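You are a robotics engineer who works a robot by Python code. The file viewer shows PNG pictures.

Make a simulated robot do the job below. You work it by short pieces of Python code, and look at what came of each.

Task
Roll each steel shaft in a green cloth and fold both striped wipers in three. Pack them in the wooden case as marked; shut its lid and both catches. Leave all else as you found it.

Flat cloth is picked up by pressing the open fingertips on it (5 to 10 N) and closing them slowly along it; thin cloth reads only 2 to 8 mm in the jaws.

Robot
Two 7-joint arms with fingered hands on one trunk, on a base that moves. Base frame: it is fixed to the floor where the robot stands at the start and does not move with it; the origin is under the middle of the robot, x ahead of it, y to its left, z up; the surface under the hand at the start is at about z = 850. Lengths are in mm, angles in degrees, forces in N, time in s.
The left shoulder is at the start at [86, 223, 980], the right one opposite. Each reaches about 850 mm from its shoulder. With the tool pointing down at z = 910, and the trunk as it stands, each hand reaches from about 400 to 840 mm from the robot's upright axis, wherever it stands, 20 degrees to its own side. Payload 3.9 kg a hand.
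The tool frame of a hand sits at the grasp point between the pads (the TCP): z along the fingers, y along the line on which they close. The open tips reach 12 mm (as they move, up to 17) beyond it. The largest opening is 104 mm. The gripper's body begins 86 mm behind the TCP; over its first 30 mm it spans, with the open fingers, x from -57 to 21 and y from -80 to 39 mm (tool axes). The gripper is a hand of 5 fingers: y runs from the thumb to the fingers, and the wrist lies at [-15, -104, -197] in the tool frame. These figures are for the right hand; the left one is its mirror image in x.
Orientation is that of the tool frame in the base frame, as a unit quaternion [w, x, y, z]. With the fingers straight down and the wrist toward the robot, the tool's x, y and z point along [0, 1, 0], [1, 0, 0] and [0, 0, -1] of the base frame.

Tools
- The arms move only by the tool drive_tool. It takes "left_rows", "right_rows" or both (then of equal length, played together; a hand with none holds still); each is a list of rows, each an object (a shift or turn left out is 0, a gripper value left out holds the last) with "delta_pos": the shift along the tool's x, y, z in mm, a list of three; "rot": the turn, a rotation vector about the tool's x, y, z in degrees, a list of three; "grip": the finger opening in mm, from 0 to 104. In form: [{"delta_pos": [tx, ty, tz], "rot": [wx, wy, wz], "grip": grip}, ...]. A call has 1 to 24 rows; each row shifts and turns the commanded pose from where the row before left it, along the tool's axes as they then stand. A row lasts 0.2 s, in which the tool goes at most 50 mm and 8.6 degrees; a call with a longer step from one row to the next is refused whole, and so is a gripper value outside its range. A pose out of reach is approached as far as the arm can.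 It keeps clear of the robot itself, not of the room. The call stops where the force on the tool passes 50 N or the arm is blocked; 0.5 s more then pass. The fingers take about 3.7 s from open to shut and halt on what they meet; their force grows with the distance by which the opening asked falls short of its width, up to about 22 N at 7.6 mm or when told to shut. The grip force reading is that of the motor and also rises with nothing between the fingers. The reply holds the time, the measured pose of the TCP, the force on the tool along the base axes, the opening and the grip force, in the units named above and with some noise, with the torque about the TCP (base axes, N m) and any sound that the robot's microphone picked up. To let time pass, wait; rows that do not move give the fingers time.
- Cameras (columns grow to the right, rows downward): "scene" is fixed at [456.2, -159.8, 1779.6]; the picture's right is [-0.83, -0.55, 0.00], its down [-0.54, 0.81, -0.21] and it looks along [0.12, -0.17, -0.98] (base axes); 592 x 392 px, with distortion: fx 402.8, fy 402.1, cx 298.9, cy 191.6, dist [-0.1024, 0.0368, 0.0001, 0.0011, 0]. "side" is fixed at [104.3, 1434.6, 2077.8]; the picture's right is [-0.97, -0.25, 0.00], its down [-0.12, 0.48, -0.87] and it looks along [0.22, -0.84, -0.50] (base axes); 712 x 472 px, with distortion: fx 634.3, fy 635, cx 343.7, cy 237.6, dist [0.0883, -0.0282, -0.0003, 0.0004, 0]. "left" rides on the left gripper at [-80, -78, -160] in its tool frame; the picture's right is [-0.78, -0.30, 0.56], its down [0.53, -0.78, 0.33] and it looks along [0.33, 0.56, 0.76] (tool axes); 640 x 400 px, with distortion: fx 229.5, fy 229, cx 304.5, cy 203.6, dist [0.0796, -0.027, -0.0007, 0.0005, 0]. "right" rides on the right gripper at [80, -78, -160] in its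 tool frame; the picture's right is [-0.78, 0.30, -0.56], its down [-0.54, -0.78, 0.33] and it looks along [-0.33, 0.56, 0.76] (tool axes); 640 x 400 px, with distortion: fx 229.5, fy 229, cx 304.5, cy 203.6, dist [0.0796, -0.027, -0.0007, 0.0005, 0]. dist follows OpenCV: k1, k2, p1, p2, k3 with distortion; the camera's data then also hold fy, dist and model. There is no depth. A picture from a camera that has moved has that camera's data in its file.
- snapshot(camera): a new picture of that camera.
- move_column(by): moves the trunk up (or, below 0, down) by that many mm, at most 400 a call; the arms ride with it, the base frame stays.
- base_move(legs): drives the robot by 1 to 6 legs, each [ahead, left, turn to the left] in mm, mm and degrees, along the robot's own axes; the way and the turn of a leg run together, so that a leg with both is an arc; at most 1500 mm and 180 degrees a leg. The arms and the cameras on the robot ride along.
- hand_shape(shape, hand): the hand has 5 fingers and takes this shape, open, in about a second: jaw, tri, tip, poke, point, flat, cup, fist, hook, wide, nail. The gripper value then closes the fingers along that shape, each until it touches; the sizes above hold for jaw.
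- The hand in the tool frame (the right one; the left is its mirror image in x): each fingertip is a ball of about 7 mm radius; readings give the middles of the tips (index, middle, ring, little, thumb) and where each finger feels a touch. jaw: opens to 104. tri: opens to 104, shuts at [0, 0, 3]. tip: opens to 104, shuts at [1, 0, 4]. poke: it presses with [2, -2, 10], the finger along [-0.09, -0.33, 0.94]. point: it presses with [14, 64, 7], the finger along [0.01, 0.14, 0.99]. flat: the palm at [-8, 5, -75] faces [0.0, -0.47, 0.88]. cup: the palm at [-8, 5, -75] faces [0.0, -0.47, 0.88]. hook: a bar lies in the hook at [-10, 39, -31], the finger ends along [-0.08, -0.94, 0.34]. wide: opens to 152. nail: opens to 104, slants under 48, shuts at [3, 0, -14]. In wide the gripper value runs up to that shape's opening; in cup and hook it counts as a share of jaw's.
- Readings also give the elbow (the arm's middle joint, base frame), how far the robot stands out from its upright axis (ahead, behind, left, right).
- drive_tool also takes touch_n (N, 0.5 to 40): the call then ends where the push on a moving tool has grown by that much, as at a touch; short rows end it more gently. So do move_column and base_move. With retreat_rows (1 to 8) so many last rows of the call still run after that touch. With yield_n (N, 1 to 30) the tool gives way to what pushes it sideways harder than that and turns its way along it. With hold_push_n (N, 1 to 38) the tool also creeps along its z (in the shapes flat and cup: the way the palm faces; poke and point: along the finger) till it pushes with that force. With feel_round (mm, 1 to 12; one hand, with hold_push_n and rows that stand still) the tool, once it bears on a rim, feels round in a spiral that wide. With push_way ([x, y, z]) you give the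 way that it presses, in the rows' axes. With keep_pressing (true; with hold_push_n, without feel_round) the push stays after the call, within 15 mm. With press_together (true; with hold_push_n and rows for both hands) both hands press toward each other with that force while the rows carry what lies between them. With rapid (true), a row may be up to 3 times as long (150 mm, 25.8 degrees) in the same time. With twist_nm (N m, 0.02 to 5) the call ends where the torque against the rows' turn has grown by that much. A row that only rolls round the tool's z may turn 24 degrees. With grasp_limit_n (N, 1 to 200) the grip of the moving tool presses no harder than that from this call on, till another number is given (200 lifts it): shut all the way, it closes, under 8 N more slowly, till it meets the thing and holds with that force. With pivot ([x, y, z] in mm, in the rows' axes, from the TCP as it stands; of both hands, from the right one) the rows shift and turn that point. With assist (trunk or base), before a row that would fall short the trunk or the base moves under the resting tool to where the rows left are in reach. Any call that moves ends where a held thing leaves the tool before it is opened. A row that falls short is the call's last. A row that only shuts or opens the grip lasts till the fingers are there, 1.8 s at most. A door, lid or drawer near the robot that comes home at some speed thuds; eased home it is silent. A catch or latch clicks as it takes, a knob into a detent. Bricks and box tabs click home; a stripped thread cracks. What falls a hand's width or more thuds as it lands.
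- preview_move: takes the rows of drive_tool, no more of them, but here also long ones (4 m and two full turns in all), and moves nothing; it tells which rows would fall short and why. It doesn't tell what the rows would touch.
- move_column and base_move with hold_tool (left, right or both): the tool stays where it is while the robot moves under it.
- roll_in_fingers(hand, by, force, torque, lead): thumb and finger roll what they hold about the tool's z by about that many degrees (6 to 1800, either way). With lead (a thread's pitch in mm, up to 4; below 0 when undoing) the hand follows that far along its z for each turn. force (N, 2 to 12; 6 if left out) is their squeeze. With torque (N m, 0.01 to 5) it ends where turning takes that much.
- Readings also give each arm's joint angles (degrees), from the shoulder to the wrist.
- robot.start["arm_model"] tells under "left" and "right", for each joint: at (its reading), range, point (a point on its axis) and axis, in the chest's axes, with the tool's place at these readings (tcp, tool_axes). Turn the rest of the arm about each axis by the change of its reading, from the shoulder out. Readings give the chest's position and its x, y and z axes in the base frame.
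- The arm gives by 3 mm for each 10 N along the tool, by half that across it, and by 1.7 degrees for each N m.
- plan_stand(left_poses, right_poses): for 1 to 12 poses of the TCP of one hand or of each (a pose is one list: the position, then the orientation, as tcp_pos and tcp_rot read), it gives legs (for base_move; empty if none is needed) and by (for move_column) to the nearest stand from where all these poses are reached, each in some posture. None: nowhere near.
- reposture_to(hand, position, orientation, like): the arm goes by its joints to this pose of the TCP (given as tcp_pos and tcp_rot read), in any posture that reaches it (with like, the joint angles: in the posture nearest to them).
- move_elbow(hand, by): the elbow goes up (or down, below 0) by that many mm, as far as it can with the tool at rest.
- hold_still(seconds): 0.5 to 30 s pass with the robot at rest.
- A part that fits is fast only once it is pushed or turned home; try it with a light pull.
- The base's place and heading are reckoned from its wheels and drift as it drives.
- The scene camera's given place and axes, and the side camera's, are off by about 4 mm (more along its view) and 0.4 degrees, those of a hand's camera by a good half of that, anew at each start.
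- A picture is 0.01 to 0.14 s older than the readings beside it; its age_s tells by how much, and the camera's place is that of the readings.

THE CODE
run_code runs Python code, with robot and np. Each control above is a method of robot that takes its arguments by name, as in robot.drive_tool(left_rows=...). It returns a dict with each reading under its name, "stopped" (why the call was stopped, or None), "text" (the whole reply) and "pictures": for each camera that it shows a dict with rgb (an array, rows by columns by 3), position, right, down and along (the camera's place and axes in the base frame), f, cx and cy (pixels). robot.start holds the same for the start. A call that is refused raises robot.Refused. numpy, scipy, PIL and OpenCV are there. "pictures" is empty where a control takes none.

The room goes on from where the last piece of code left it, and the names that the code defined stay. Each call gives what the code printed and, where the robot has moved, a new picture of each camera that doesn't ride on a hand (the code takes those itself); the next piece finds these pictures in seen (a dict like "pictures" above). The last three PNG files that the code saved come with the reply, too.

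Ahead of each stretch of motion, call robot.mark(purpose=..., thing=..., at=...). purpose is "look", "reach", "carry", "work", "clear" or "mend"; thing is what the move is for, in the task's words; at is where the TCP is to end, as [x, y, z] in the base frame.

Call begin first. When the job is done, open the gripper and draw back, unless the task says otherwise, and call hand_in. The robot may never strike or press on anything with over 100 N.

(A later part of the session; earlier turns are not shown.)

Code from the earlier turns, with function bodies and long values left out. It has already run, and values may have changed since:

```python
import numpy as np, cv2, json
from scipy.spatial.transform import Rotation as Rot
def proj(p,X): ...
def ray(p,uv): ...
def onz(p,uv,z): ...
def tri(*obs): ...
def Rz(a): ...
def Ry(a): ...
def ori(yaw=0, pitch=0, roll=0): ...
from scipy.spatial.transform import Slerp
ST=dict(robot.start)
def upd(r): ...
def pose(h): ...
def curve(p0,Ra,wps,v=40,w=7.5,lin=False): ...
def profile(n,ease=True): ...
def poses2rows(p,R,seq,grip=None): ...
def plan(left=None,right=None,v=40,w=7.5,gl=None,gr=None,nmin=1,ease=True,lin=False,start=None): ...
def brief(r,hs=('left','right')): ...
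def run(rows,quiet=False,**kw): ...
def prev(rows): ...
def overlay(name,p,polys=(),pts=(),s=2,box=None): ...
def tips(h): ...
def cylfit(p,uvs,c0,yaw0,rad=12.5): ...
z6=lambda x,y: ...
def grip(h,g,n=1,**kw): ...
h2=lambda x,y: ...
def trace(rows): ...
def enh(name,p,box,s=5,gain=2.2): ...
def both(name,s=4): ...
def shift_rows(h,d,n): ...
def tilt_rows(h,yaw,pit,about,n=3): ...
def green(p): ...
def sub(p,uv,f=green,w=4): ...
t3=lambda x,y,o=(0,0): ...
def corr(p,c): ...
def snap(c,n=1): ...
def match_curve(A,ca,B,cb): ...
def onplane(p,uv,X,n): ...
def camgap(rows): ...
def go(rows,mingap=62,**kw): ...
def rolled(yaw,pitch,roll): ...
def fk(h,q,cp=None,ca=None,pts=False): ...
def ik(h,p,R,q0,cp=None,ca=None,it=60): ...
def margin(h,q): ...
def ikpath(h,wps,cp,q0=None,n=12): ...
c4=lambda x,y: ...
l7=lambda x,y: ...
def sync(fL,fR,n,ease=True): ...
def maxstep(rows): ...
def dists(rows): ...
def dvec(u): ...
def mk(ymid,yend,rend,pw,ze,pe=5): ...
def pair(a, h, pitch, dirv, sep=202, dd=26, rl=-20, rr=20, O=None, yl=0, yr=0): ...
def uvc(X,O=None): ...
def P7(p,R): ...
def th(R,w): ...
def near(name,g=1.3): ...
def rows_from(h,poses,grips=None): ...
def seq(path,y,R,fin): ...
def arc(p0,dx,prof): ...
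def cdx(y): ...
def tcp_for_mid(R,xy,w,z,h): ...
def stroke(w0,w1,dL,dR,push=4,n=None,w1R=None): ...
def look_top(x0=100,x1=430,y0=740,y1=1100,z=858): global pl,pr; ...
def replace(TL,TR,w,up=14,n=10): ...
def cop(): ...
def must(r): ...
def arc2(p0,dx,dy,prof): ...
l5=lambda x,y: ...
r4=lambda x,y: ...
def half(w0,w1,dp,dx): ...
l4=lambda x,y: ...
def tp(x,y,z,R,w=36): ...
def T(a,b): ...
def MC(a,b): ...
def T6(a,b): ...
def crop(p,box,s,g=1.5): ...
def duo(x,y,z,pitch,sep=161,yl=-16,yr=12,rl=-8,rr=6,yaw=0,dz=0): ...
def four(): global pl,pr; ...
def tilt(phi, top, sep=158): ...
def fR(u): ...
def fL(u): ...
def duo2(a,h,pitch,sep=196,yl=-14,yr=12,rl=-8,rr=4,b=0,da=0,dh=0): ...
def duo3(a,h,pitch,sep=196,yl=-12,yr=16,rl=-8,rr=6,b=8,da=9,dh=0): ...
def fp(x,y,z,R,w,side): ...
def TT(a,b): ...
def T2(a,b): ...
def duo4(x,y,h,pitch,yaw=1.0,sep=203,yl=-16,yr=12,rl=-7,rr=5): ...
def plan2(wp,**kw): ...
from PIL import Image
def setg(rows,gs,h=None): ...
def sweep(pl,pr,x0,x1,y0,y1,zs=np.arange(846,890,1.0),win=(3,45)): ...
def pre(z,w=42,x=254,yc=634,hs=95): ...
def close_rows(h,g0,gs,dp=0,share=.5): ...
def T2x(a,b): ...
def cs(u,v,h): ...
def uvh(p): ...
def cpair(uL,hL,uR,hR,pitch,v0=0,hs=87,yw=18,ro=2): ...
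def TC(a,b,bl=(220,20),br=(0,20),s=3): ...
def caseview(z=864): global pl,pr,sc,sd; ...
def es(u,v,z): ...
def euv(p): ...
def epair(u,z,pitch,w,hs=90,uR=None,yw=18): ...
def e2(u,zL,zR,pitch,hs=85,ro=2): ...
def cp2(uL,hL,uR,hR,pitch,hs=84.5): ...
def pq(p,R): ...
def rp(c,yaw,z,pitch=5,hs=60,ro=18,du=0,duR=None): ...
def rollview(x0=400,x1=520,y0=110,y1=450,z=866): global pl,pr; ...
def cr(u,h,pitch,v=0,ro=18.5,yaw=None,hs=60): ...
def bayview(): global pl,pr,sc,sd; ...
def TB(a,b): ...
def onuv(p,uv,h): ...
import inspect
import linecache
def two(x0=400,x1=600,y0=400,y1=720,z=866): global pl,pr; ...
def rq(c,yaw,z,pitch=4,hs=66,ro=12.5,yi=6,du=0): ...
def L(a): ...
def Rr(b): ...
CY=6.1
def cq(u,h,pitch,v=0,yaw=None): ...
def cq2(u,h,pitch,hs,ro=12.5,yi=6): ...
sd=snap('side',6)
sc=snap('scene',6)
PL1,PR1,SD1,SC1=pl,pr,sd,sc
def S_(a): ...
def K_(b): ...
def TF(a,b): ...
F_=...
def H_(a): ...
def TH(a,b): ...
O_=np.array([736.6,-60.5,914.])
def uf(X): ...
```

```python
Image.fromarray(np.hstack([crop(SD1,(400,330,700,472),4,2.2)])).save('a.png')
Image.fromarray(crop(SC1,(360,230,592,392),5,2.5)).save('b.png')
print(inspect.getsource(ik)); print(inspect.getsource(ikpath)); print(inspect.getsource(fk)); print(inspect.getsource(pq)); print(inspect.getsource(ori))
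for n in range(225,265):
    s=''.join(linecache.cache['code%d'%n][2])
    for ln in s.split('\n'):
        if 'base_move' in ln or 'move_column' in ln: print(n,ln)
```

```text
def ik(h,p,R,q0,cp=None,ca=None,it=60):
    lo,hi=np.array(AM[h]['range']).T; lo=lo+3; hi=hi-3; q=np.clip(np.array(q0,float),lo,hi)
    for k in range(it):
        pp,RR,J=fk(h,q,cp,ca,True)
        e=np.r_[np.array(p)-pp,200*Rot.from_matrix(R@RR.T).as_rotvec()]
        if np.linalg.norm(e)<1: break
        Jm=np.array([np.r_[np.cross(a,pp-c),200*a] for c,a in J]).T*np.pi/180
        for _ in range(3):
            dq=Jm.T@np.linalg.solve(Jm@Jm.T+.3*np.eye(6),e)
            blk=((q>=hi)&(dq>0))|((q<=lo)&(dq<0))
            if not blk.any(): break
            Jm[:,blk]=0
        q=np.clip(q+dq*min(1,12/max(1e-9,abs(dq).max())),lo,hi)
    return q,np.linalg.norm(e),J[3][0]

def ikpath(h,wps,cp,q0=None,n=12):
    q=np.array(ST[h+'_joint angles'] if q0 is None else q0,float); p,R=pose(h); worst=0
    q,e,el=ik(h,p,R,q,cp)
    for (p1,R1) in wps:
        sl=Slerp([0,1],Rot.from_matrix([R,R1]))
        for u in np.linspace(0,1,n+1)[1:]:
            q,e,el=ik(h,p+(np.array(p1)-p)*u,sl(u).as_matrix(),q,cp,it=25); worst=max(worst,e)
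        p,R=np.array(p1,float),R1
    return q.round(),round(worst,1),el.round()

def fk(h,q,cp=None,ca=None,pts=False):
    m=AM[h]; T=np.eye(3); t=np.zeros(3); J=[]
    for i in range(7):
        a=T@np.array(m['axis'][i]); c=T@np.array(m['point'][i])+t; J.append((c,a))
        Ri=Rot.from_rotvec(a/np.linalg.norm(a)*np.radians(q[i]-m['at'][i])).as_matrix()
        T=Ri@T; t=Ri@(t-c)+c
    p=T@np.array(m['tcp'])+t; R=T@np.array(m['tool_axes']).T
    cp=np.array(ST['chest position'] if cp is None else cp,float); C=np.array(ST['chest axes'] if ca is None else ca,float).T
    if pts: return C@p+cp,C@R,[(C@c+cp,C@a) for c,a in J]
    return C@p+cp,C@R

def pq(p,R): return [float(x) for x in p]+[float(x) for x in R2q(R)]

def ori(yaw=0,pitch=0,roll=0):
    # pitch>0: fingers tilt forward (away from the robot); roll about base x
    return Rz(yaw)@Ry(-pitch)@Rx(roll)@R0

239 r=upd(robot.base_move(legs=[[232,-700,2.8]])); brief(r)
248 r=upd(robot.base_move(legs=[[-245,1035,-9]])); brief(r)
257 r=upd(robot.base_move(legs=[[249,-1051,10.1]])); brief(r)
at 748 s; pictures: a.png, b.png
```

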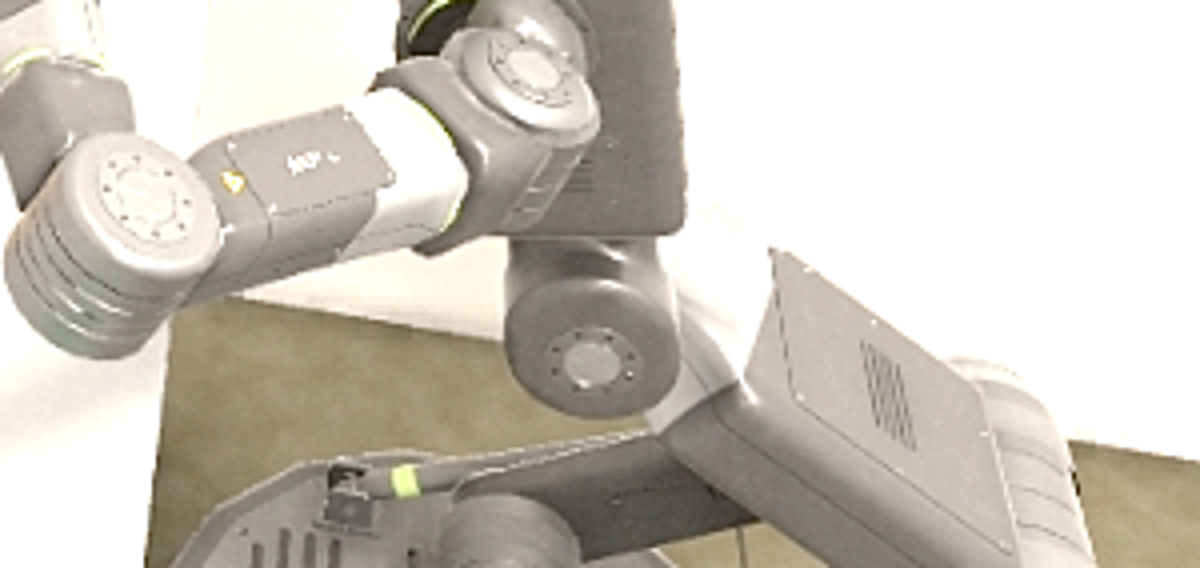

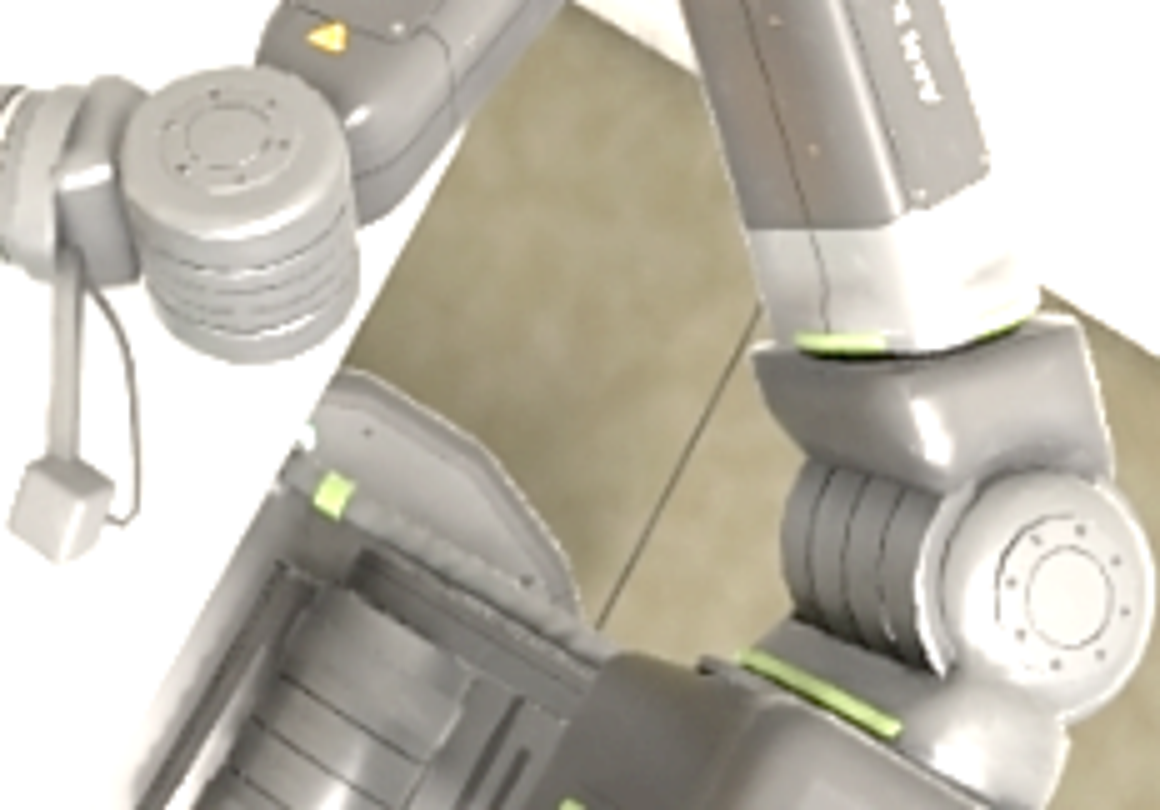

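```python
HU,HH=196.,62.
def lidpt(al,rho,n):
    a=np.radians(al); return np.array([HU-rho*np.cos(a)+n*np.sin(a),HH+rho*np.sin(a)+n*np.cos(a)])
def lidpose(al,th,w,rho_t,n_t=-7,v=0,yaw=0,roll=0):
    # thumb tip centre at (rho_t,n_t); returns TCP pose
    R=ori(CY+yaw,th,roll); t=lidpt(al,rho_t,n_t); T=cs(t[0],v,t[1])
    return T-R@np.array([0,-(7.3+w/2),2.8]),R
def rel(al,X):
    q=uvh(X); a=np.radians(al); du,dh=q[0]-HU,q[2]-HH
    return np.round([-du*np.cos(a)+dh*np.sin(a),du*np.sin(a)+dh*np.cos(a),q[1]],1)
tab=[(104,28,24,338),(90,30,22,345),(75,33,20,354),(60,37,20,361),(45,42,20,366),(30,46,20,369),(15,50,20,371),(0,52,20,371)]
PS=[]
for al,th,w,rt in tab:
    p,R=lidpose(al,th,w,rt); PS.append((p,R))
    print(al,p.round(),'finger',rel(al,p+R@np.array([6,7+w/2,4])),'wrist',(p+R@np.array([-15,-104,-197])).round())
o=robot.plan_stand(right_poses=[pq(*x) for x in PS]); print(o['text'])
```

```text
104 [ 845.   -8. 1262.] finger [362.8  22.3   6. ] wrist [ 663.  -42. 1387.]
90 [ 762.  -17. 1278.] finger [362.1  25.    6. ] wrist [ 576.  -52. 1396.]
75 [ 670.  -26. 1273.] finger [363.5  26.    6. ] wrist [ 478.  -62. 1381.]
60 [ 581.  -36. 1243.] finger [363.9  27.2   6. ] wrist [ 382.  -72. 1338.]
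45 [ 503.  -44. 1189.] finger [363.   27.2   6. ] wrist [ 297.  -81. 1265.]
30 [ 443.  -51. 1114.] finger [359.6  26.    6. ] wrist [ 232.  -88. 1176.]
15 [ 405.  -55. 1025.] finger [355.4  23.6   6. ] wrist [ 190.  -93. 1072.]
0 [394. -56. 929.] finger [348.9  19.3   6. ] wrist [177. -94. 969.]
legs: [[150.0, -75.0, 0.0], [0.0, 0.0, 30.0]]
by: 200.0
at 748 s; pictures: scene, side
```

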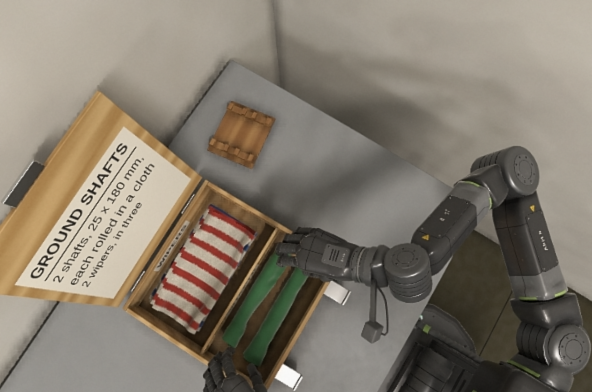

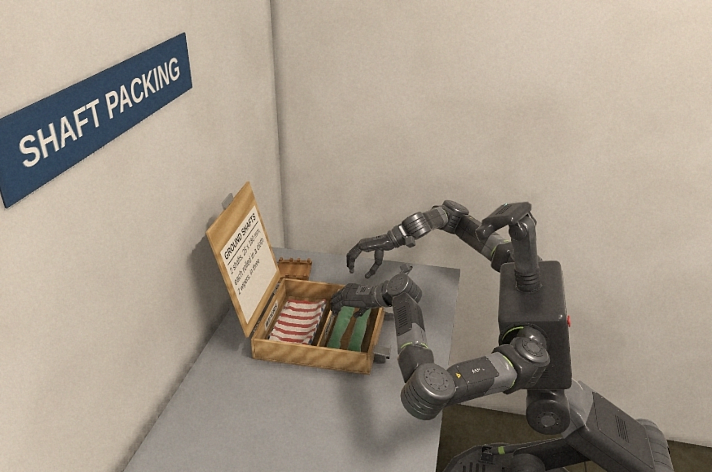

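```python
print({k:v for k,v in robot.start.items() if 'chest' in k or 'trunk' in k})
def chest(bx,by,hd,z,fx=25,pit=6):
    Rm=Rz(hd)@Ry(pit); return np.array([bx,by,0])+Rz(hd)@np.array([fx,0,0])+[0,0,z], Rm.T
def trypath(h,poses,cp,ca,q0,n=4):
    q=np.array(q0,float); q,e,el=ik(h,poses[0][0],poses[0][1],q,cp,ca,it=150); out=[(round(e),q.round(),el.round())]
    for (p,R),(p1,R1) in zip(poses[:-1],poses[1:]):
        sl=Slerp([0,1],Rot.from_matrix([R,R1])); worst=0
        for u in np.linspace(0,1,n+1)[1:]:
            q,e,el=ik(h,p+(p1-p)*u,sl(u).as_matrix(),q,cp,ca,it=30); worst=max(worst,e)
        out.append((round(worst),q.round(),el.round()))
    return out
q0=ST['right_joint angles']
for st in [(-10,-60,15,1230),(-10,-40,25,1230),(0,-20,25,1230),(0,0,20,1250),(-10,40,15,1250),(-10,100,5,1250),(-10,20,25,1150)]:
    cp,ca=chest(*st); o=trypath('right',PS,cp,ca,q0)
    print(st,[x[0] for x in o],o[0][1],o[-1][1],o[-1][2])
```

```text
{'trunk travel left (down, up)': [-115.0, 277.0], 'chest position': [49.5, -1.8, 989.9], 'chest axes': [[0.9631, 0.0005, -0.2693], [0.0, 1.0, 0.0018], [0.2693, -0.0017, 0.9631]]}
(-10, -60, 15, 1230) [1, 1, 1, 1, 0, 26, 37, 69] [109.  10. -81.  33.  49. -52.  41.] [ 111.  -15. -144.  132.   45. -112.  169.] [ 381.  -87. 1291.]
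(-10, -40, 25, 1230) [1, 1, 1, 1, 31, 64, 73, 96] [108.  34. -81.  57.  45. -61.  48.] [ 112.   -1. -144.  141.   48. -112.  169.] [ 423.  -64. 1300.]
(0, -20, 25, 1230) [0, 1, 1, 1, 46, 79, 88, 105] [108.  38. -81.  63.  45. -62.  49.] [ 111.   -1. -144.  141.   50. -112.  169.] [ 433.  -43. 1296.]
(0, 0, 20, 1250) [0, 1, 1, 1, 45, 74, 84, 108] [106.  33. -81.  61.  45. -58.  49.] [ 109.   -0. -144.  141.   45. -112.  169.] [ 433.  -63. 1304.]
(-10, 40, 15, 1250) [0, 1, 1, 1, 38, 79, 90, 115] [106.  28. -81.  52.  49. -53.  42.] [ 109.    1. -144.  141.   43. -112.  169.] [ 419.  -70. 1306.]
(-10, 100, 5, 1250) [0, 1, 1, 1, 19, 69, 62, 13] [106.  15. -79.  37.  58. -45.  28.] [  54.   55. -121.  131.  -63.  -97.  113.] [ 237. -359. 1103.]
(-10, 20, 25, 1150) [0, 1, 1, 1, 29, 97, 114, 114] [116.  36. -78.  51.  52. -63.  35.] [ 121.   -5. -144.  141.   64. -112.  169.] [ 396.   10. 1271.]
at 748 s; pictures: none, as the robot has not moved
```

```python
robot.mark(purpose='reach',thing='lid of the wooden case',at=[845,-8,1265])
r=upd(robot.move_column(by=200)); brief(r); print(ST['chest position'],ST['chest axes'],ST['stands out'])
cpn=Rz(-3.4)@(np.array(ST['chest position'])-[-75.6,-94.3,0]); C_=np.array(ST['chest axes']); pit=np.degrees(np.arcsin(-C_[0][2])); print(cpn,pit)
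for st in [(-5,-60,22),(-5,-40,22),(-5,-40,28),(-5,-70,28),(-5,0,20)]:
    cp,ca=chest(*st,cpn[2],cpn[0],pit); sh=cp+ca.T@np.array([37.9,-221.3,.6])
    out=[]
    for al,th,yw in((104,30,0),(104,36,0),(104,36,10),(0,52,0)):
        p,R=lidpose(al,th,24,340 if al else 371,yaw=yw); out.append(round(np.linalg.norm(p+R@np.array([-15,-104,-197])-sh)))
    print(st,sh.round(),out)
```

```text
t 751.0 stopped: None base [-75.6, -94.3, 3.4] trunk [-349.0, 43.0]
  left [465.2, 52.8, 1217.5] ypr [ -0.1  22.2 -12.5] F [0.3, -0.5, -0.2] T [0.05, 0.01, 0.08] w 35.9 gf 0.1 j [  94.   45.  -72.  111. -128.   70. -112.] el [154.0, 361.0, 1257.0]
  right [487.0, -147.0, 1217.1] ypr [12.2 21.5 12.8] F [0.5, 0.4, -0.1] T [-0.02, 0.02, -0.01] w 36.6 gf 0.1 j [ 77.  34. -49. 107.  47. -79.  52.] el [237.0, -468.0, 1182.0]
[-100.3, -95.9, 1234.5] [[0.998, 0.0621, -0.0097], [-0.0621, 0.9981, -0.0002], [0.0096, 0.0008, 1.0]] [610.0, 340.0, 510.0, 470.0]
[-2.47514139e+01 -1.32316297e-01  1.23450000e+03] 0.5557777770310957
(-5, -60, 22) [  90. -260. 1235.] [627, 611, 608, 325]
(-5, -40, 22) [  90. -240. 1235.] [620, 604, 603, 315]
(-5, -40, 28) [ 111. -229. 1235.] [598, 581, 580, 305]
(-5, -70, 28) [ 111. -259. 1235.] [608, 592, 589, 319]
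(-5, 0, 20) [  83. -203. 1235.] [616, 599, 600, 302]
at 751 s; pictures: scene, side
```

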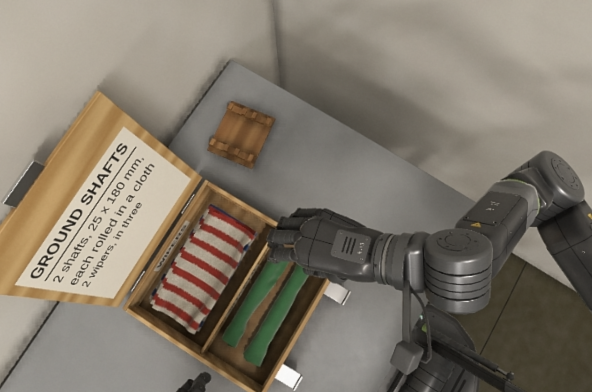

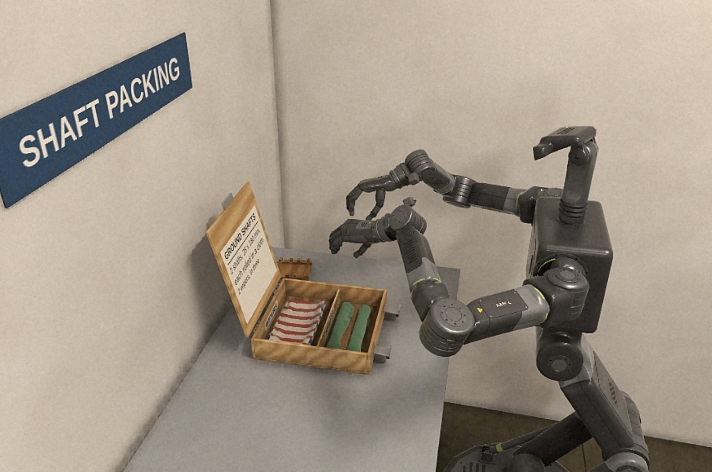

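```python
r=upd(robot.base_move(legs=[[79,19,24.6]])); brief(r); print(ST['chest position'],ST['stands out'])
pl=snap('left',3); pr=snap('right',3); sd=snap('side',3)
Image.fromarray(crop(pl,(0,0,640,400),2,1.0)).save('a.png'); Image.fromarray(crop(pr,(0,0,640,400),2,1.0)).save('b.png')
```

```text
t 753.4 stopped: None base [-2.0, -52.2, 27.6] trunk [-349.0, 43.0]
  left [429.0, 301.2, 1218.3] ypr [ 24.2  22.  -12.5] F [0.3, -0.1, -0.1] T [0.01, 0.02, 0.05] w 35.9 gf 0.1 j [  94.   45.  -72.  111. -127.   70. -113.] el [20.0, 455.0, 1258.0]
  right [531.0, 129.0, 1218.0] ypr [36.5 21.5 12.9] F [0.1, 0.3, -0.3] T [-0.01, -0.01, -0.01] w 36.6 gf 0.0 j [ 77.  34. -49. 107.  47. -79.  52.] el [436.0, -266.0, 1182.0]
[-25.0, -66.2, 1234.5] [610.0, 340.0, 510.0, 470.0]
at 753 s; pictures: scene, side, a.png, b.png
```

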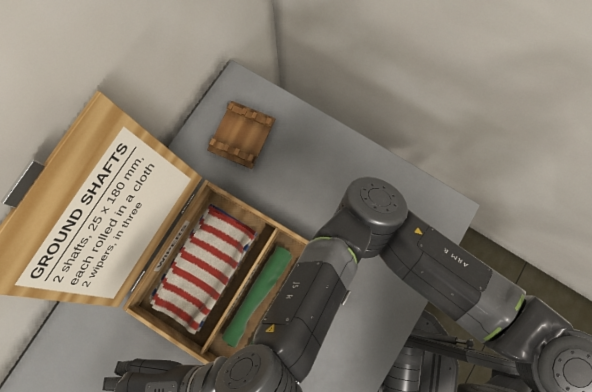

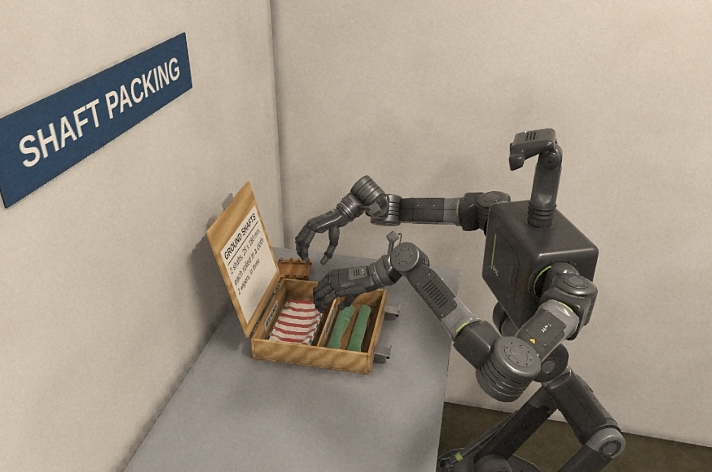

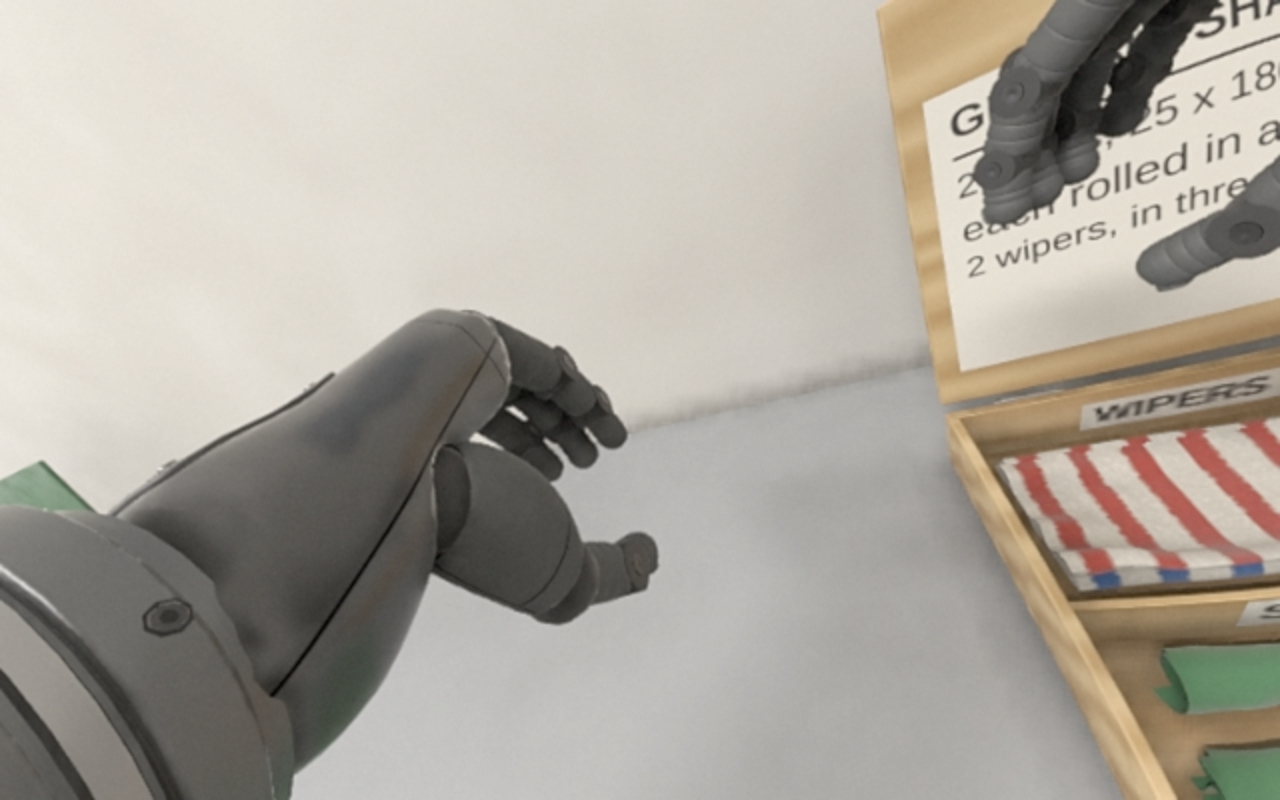

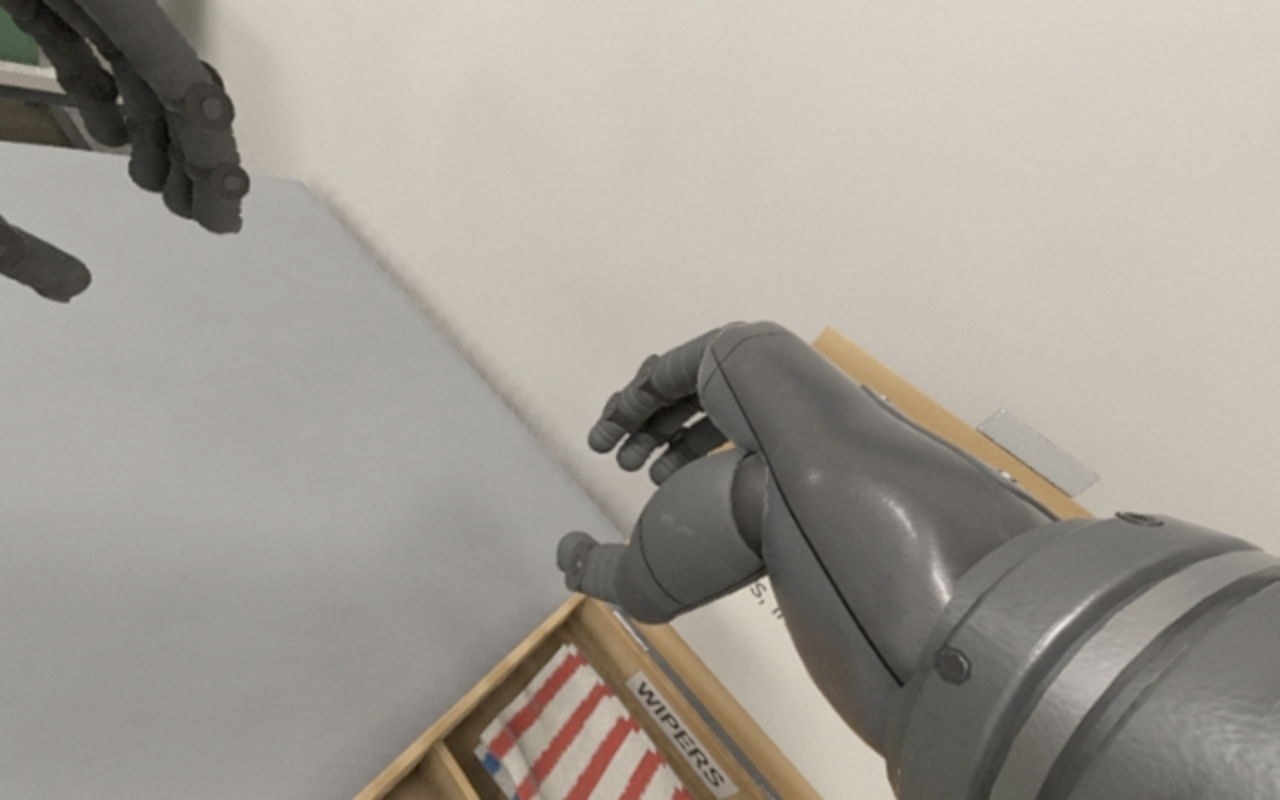

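```python
PL2,PR2=pl,pr
def T2(a,b): X,e=tri((PL2,H_(a)),(PR2,H_(b))); return uvh(X),e
print('rim BL',T2((946,416),(578,594)),'lid TL',T2((877,12),(829,327)))
print('WIP TL',T2((1083,404),(638,672)),'div L',T2((1070,602),(441,741)))
def onplane(p,uv,al,n=0):
    a=np.radians(al); nrm=Rz(CY)@np.array([np.sin(a),0,np.cos(a)]); P0=cs(HU,0,HH)+n*nrm
    d=ray(p,uv); o=np.array(p['position']); return o+d*((P0-o)@nrm)/(d@nrm)
for nm,uv in(('tab TL',(1002,409)),('tab TR',(1099,478)),('tab rootL',(977,429)),('tab rootR',(1073,497)),('lid TL',(829,327))):
    print(nm,rel(104,onplane(PR2,H_(uv),104,1)))
print(uvh(onz(PR2,H_((578,594)),921)),uvh(onz(PL2,H_((946,416)),921)),uvh(onz(PR2,H_((356,798)),921)),uvh(onz(PL2,H_((1120,798)),921)))
```

```text
rim BL (array([172.7, 165.8,  67.6]), array([5.3, 5.3])) lid TL (array([286.8, 163.9, 405.2]), array([0.4, 0.4]))
WIP TL (array([171.5,  68.7,  55.5]), array([0.5, 0.5])) div L (array([ -1.4, 154.5,  48.1]), array([1.2, 1.2]))
tab TL [378.4   1.   34. ]
tab TR [377.4   1.  -35.9]
tab rootL [357.9   1.   34.1]
tab rootR [358.2   1.  -36.3]
lid TL [355.2   1.  163.7]
[170.8 163.7  62. ] [184.3 166.   62. ] [-61.6 166.2  62. ] [-119.4  184.1   62. ]
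at 753 s; pictures: none, as the robot has not moved
```

```python
def fpose(u,h,th,w,v=8,yaw=0):
    R=ori(CY+yaw,th,0); return cs(u,v,h)-R@np.array([0,7+w/2,4]),R
def mpose(al,th,rho,n=4,v=8,yaw=0):
    R=ori(CY+yaw,th,0); t=lidpt(al,rho,n); return cs(t[0],v,t[1])-R@np.array([0,0,3.3]),R
appr=[(np.array([640,60,1270.]),ori(22,28,6)),fpose(235,449,34,50,yaw=2),fpose(290,448,34,50),fpose(312,436,34,50),fpose(314,418,34,50),fpose(311,402,34,50)]
arcT=[(104.8,34,343),(98,33,345),(90,33,348),(75,35,354),(60,38,360),(45,42,364),(30,46,364),(15,50,362),(6,52,361),(0,52,360.5)]
ARC=[mpose(*a) for a in arcT]
for a,(p,R) in zip(arcT,ARC):
    print(a,p.round(),'finger',rel(a[0],p+R@np.array([6,17,4])),'thumb',rel(a[0],p+R@np.array([0,-17.5,2.7])))
p,R=pose('right')
print(robot.preview_move(right_rows=poses2rows(p,R,appr+ARC,None))['text'])
```

```text
(104.8, 34, 343) [ 843.    0. 1254.] finger [355.3  15.8  14. ] thumb [330.2  -8.    8. ]
(98, 33, 345) [ 803.   -4. 1265.] finger [355.7  17.3  14. ] thumb [334.   -9.6   8. ]
(90, 33, 348) [ 756.   -9. 1272.] finger [356.7  18.6  14. ] thumb [339. -11.   8.]
(75, 35, 354) [ 664.  -19. 1267.] finger [359.2  20.3  14. ] thumb [348.5 -12.6   8. ]
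(60, 38, 360) [ 576.  -28. 1237.] finger [361.7  20.9  14. ] thumb [358.2 -13.4   8. ]
(45, 42, 364) [ 498.  -37. 1184.] finger [362.5  20.9  14. ] thumb [365.6 -13.4   8. ]
(30, 46, 364) [ 440.  -43. 1109.] finger [359.2  20.3  14. ] thumb [368.8 -12.8   8. ]
(15, 50, 362) [ 404.  -47. 1021.] finger [354.2  19.1  14. ] thumb [369.9 -11.6   8. ]
(6, 52, 361) [394. -48. 965.] finger [351.4  18.1  14. ] thumb [370.8 -10.5   8. ]
(0, 52, 360.5) [393. -48. 927.] finger [349.5  17.   14. ] thumb [371.7  -9.4   8. ]
right hand would fall short: row 13, 14, 15, 16 (row 13: joint 4, 6 at its end (1 is at the shoulder); short by 70.0 mm and 3.0 degrees; another posture of the arm reaches the last pose; with assist the robot looks for a place from which the rows are in reach)
right fingertips at the last pose, as now bent (base frame): [[410.0, -39.0, 944.0], [412.0, -56.0, 944.0], [411.0, -74.0, 946.0], [404.0, -89.0, 955.0], [379.0, -49.0, 904.0]]
at 753 s; pictures: scene, side
```

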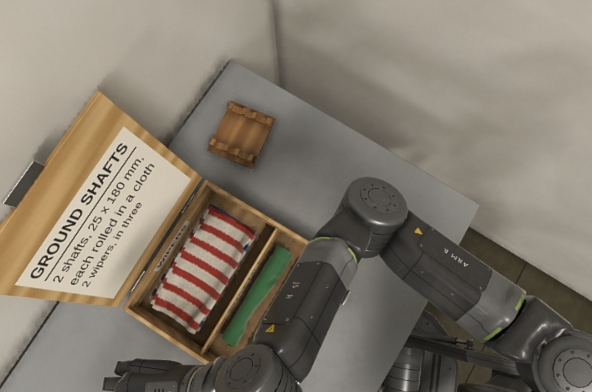

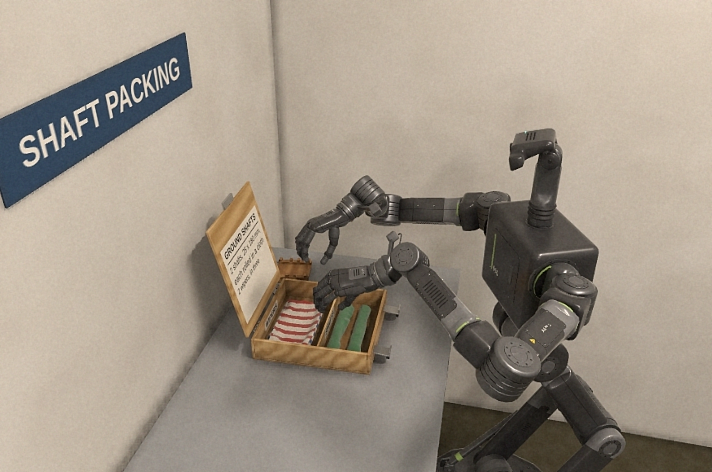

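```python
robot.mark(purpose='reach',thing='lid of the wooden case',at=[float(x) for x in appr[-1][0]])
rows=plan(right=appr[:3],left=[([392,378,1095],ori(20,21,-10))],v=34,w=5,gr=50,gl=20)
print(len(rows['right_rows']),camgap(rows))
r=must(go(rows))
pr=snap('right',3); sd=snap('side',3); sc=snap('scene',3)
Image.fromarray(crop(pr,(120,100,480,360),3,1.0)).save('a.png'); Image.fromarray(np.hstack([crop(sd,(180,130,320,270),6,1.1),crop(sc,(0,100,140,240),6,1.1)])).save('b.png')
print([uvh(t) for t in tips('right')])
```

```text
12 [153, 173, 201, 230, 260, 293, 328, 362, 395, 428, 452, 461]
t 756.2 stopped: None base [-2.0, -52.3, 27.6] trunk [-349.0, 43.0]
  left [392.2, 377.3, 1094.7] ypr [ 20.1  21.2 -10.3] F [0.3, -0.2, -0.1] T [0.02, 0.02, 0.05] w 18.6 gf 0.0 j [  80.   60.  -76.  113. -134.   50. -120.] el [-65.0, 474.0, 1205.0]
  right [818.5, -2.5, 1292.6] ypr [ 6.1 34.1  0.2] F [-0.1, -0.1, -0.3] T [0.03, -0.05, 0.03] w 48.5 gf 0.0 j [ 91.  28. -53.  57.  21. -65.  42.] el [440.0, -233.0, 1251.0]
   | left joints allow a turn about the tool's z of: [20.0, -320.0]
   | right joints allow a turn about the tool's z of: [50.0, -60.0]
[array([289.8,  14.6, 448. ]), array([289.7,  -2.6, 448.1]), array([287.6, -19.2, 451.9]), array([283.9, -34.9, 463.1]), array([236.6,   8.1, 413.6])]
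at 756 s; pictures: scene, side, a.png, b.png
```

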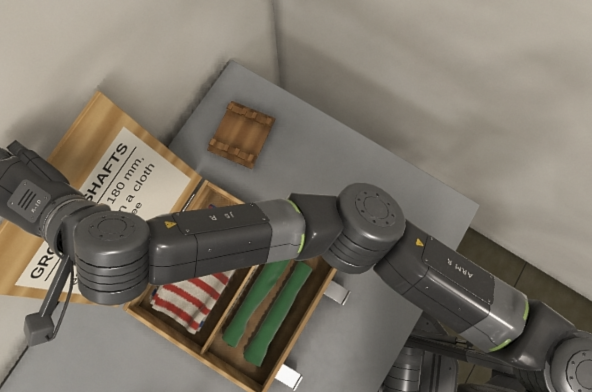

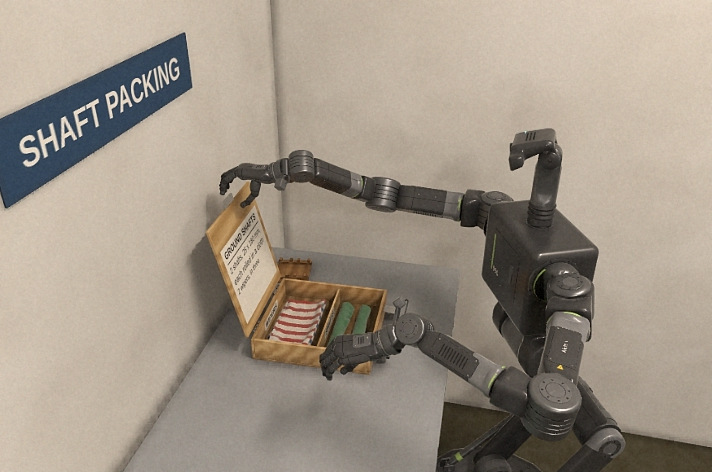

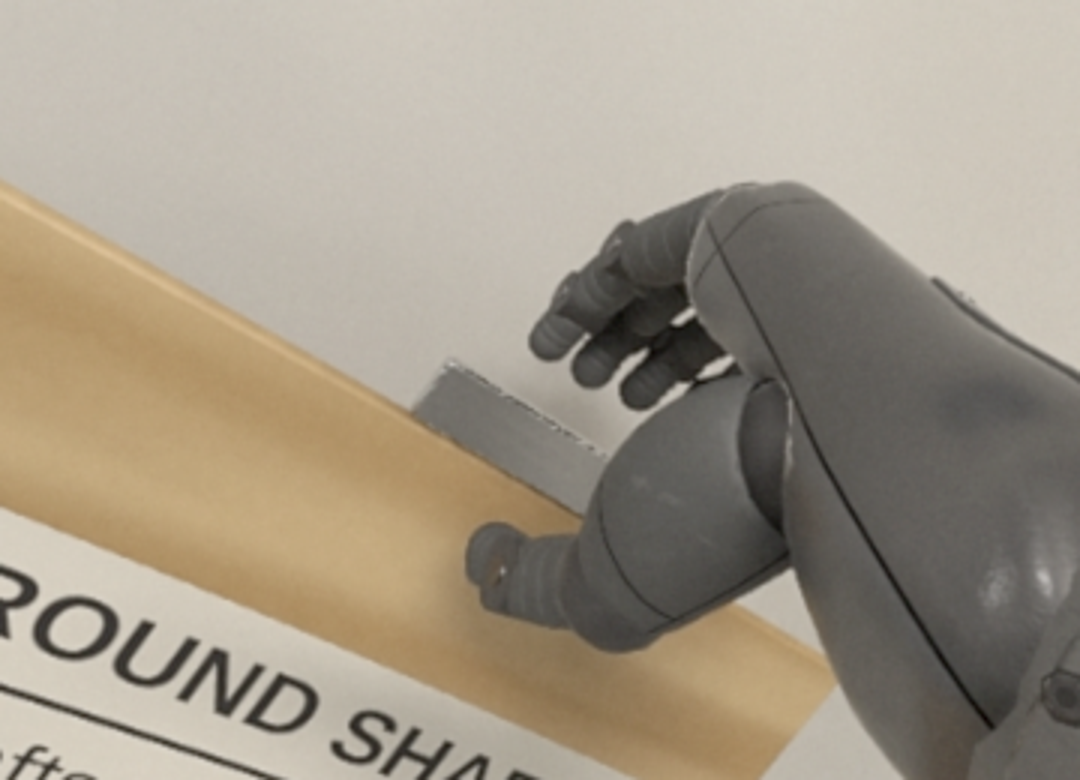

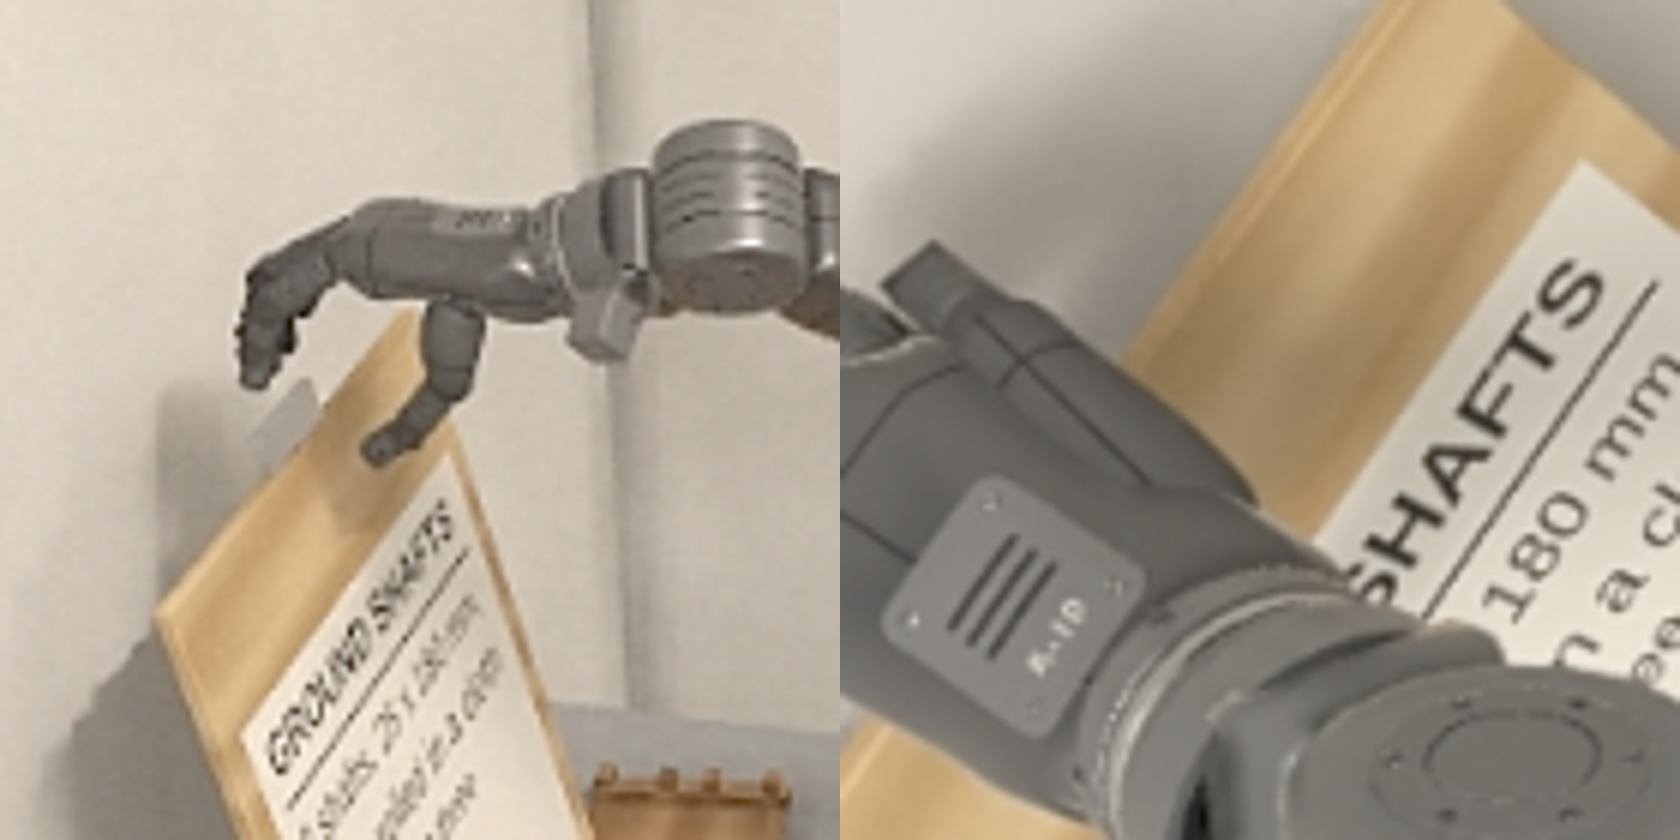

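```python
def U3(a): return (120+(a[0]+.5)/3-.5,100+(a[1]+.5)/3-.5)
PR3=pr
for nm,a,b in(('tab TL',(449,362),(1002,409)),('tab rootL',(413,413),(977,429))):
    X,e=tri((PR3,U3(a)),(PR2,H_(b))); print(nm,uvh(X),rel(104.8,X),e)
rows=plan(right=appr[3:],v=6,w=3,ease=False)
r=go(rows,touch_n=4)
print([rel(104.8,t) for t in tips('right')])
def lidview():
    global pr,sd
    pr=snap('right',2); sd=snap('side',3); uv=proj(sd,np.array([pose('right')[0]+[-12,-42,-7]]))[0]; x0,y0=int(uv[0]-60),int(uv[1]-70)
    Image.fromarray(np.hstack([crop(pr,(120,100,480,380),3,1.0),crop(sd,(x0,y0,x0+140,y0+140),6,1.1)])).save('a.png')
lidview()
```

```text
tab TL [278.4  36.1 430.4] [377.2 -14.4  36.1] [0.2 0.2]
tab rootL [277.1  35.2 410.3] [357.5 -10.6  35.2] [0.5 0.5]
t 759.0 stopped: None base [-2.0, -52.3, 27.6] trunk [-349.0, 43.0]
  right [839.6, -0.1, 1246.5] ypr [ 6.2 34.   0.1] F [0.0, -0.3, 0.0] T [0.04, -0.01, 0.06] w 48.5 gf 0.2 j [ 88.  28. -56.  53.  20. -59.  44.] el [441.0, -229.0, 1234.0]
   | right joints allow a turn about the tool's z of: [40.0, -60.0]
[array([357.9,  24.5,  14.8]), array([358.1,  24.3,  -2.4]), array([361.2,  21.3, -19. ]), array([371.2,  14.9, -34.7]), array([311.2, -18.3,   8.2])]
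at 759 s; pictures: scene, side, a.png
```

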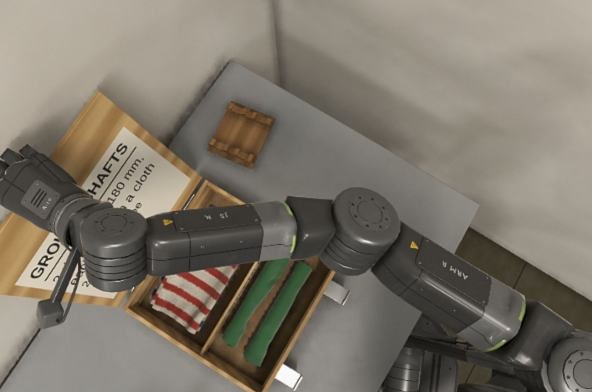

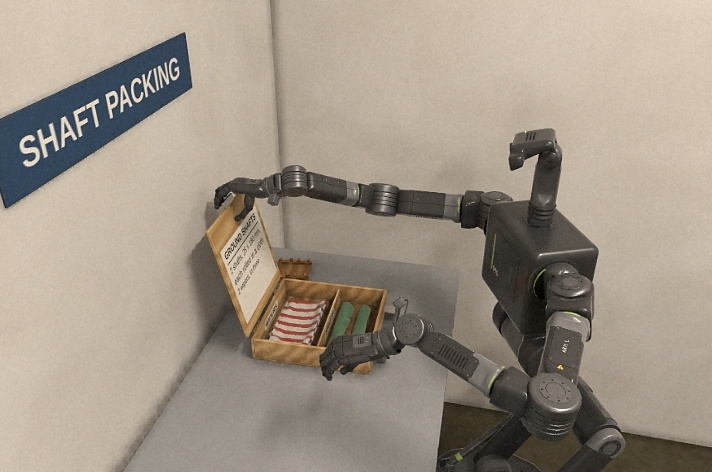

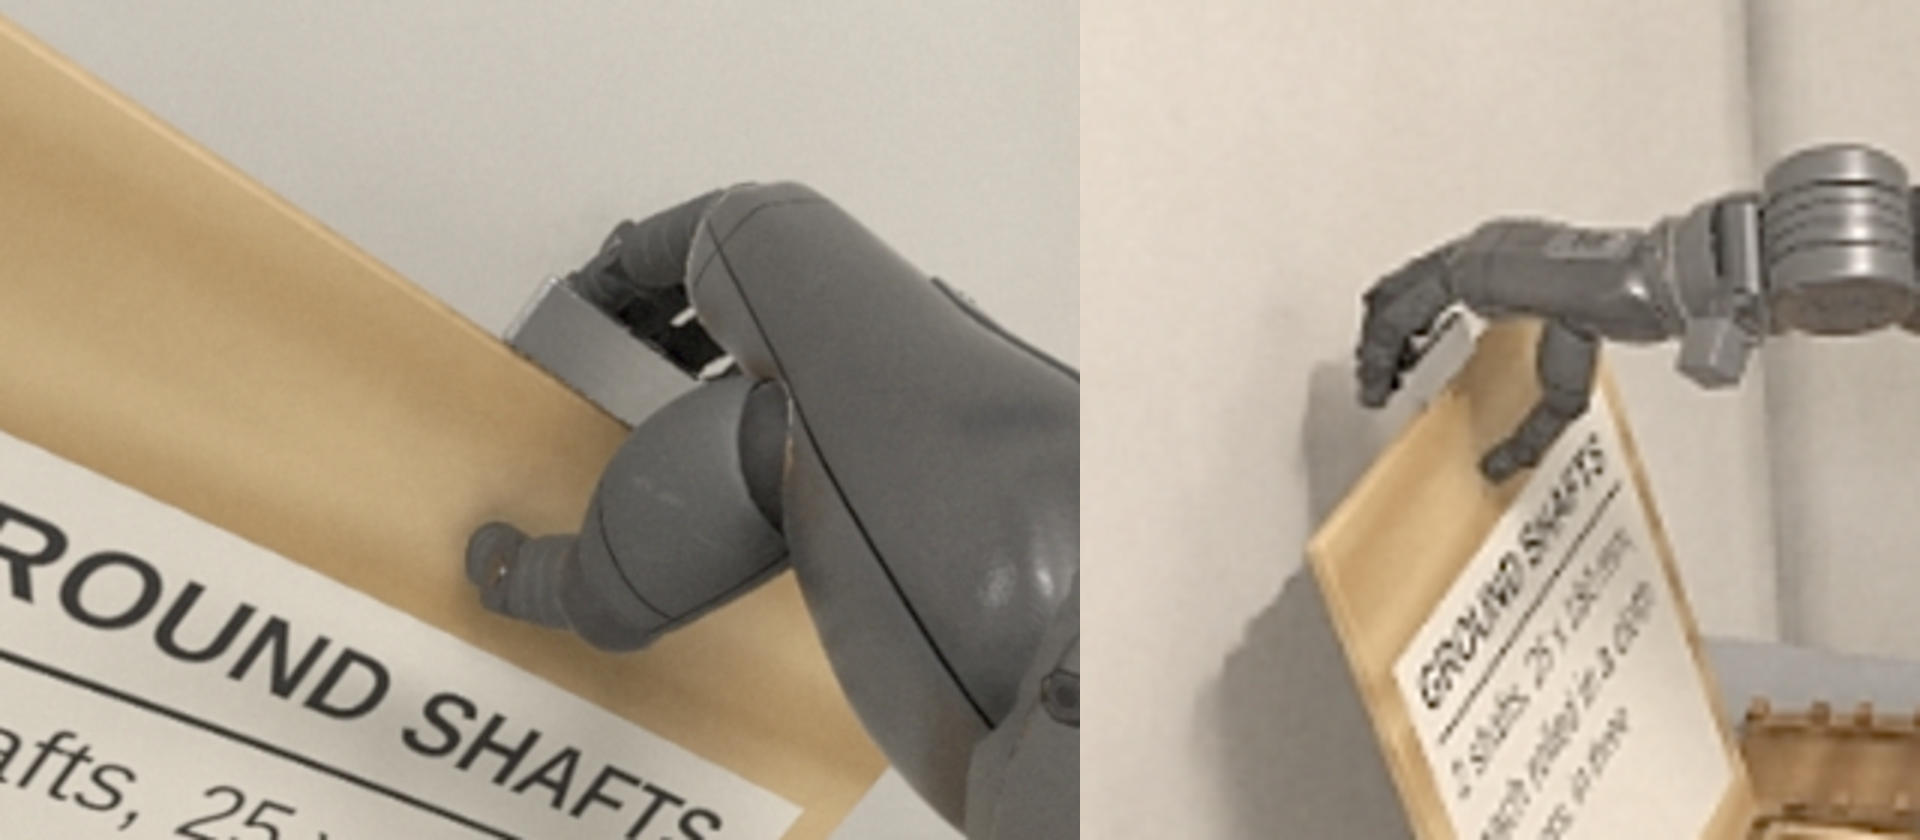

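```python
robot.mark(purpose='work',thing='lid of the wooden case',at=[float(x) for x in ARC[-1][0]])
rows=plan(right=[mpose(102,33.5,340),mpose(98,33,344)],v=5,w=3,gr=21,ease=False)
print(len(rows['right_rows']))
r=go(rows,touch_n=10)
print([rel(98,t) for t in tips('right')]); lidview()
```

```text
9
t 760.3 stopped: stopped in row 5 (right hand): the held thing left the tool; the commanded pose is now the measured one base [-1.9, -52.3, 27.5] trunk [-349.0, 43.0]
  right [824.1, -2.8, 1256.0] ypr [ 6.2 33.2 -0.2] F [0.6, -0.6, 0.0] T [0.04, 0.18, -0.02] w 28.1 gf 11.4 j [ 88.  29. -55.  58.  21. -64.  44.] el [441.0, -238.0, 1235.0]
   | right_touch: [[7.5, 27.1, -22.5], -, [-29.6, 27.1, -22.0], [-40.5, 27.1, -22.0], [0.9, -12.5, 6.0]]
   | right joints allow a turn about the tool's z of: [50.0, -60.0]
[array([352.9,  40.6,  12.7]), array([352.1,  40.2,  -3.6]), array([353.6,  36.3, -21.3]), array([368. ,  35.7, -35.8]), array([328.8,  11.7,   8.2])]
at 760 s; pictures: scene, side, a.png
```

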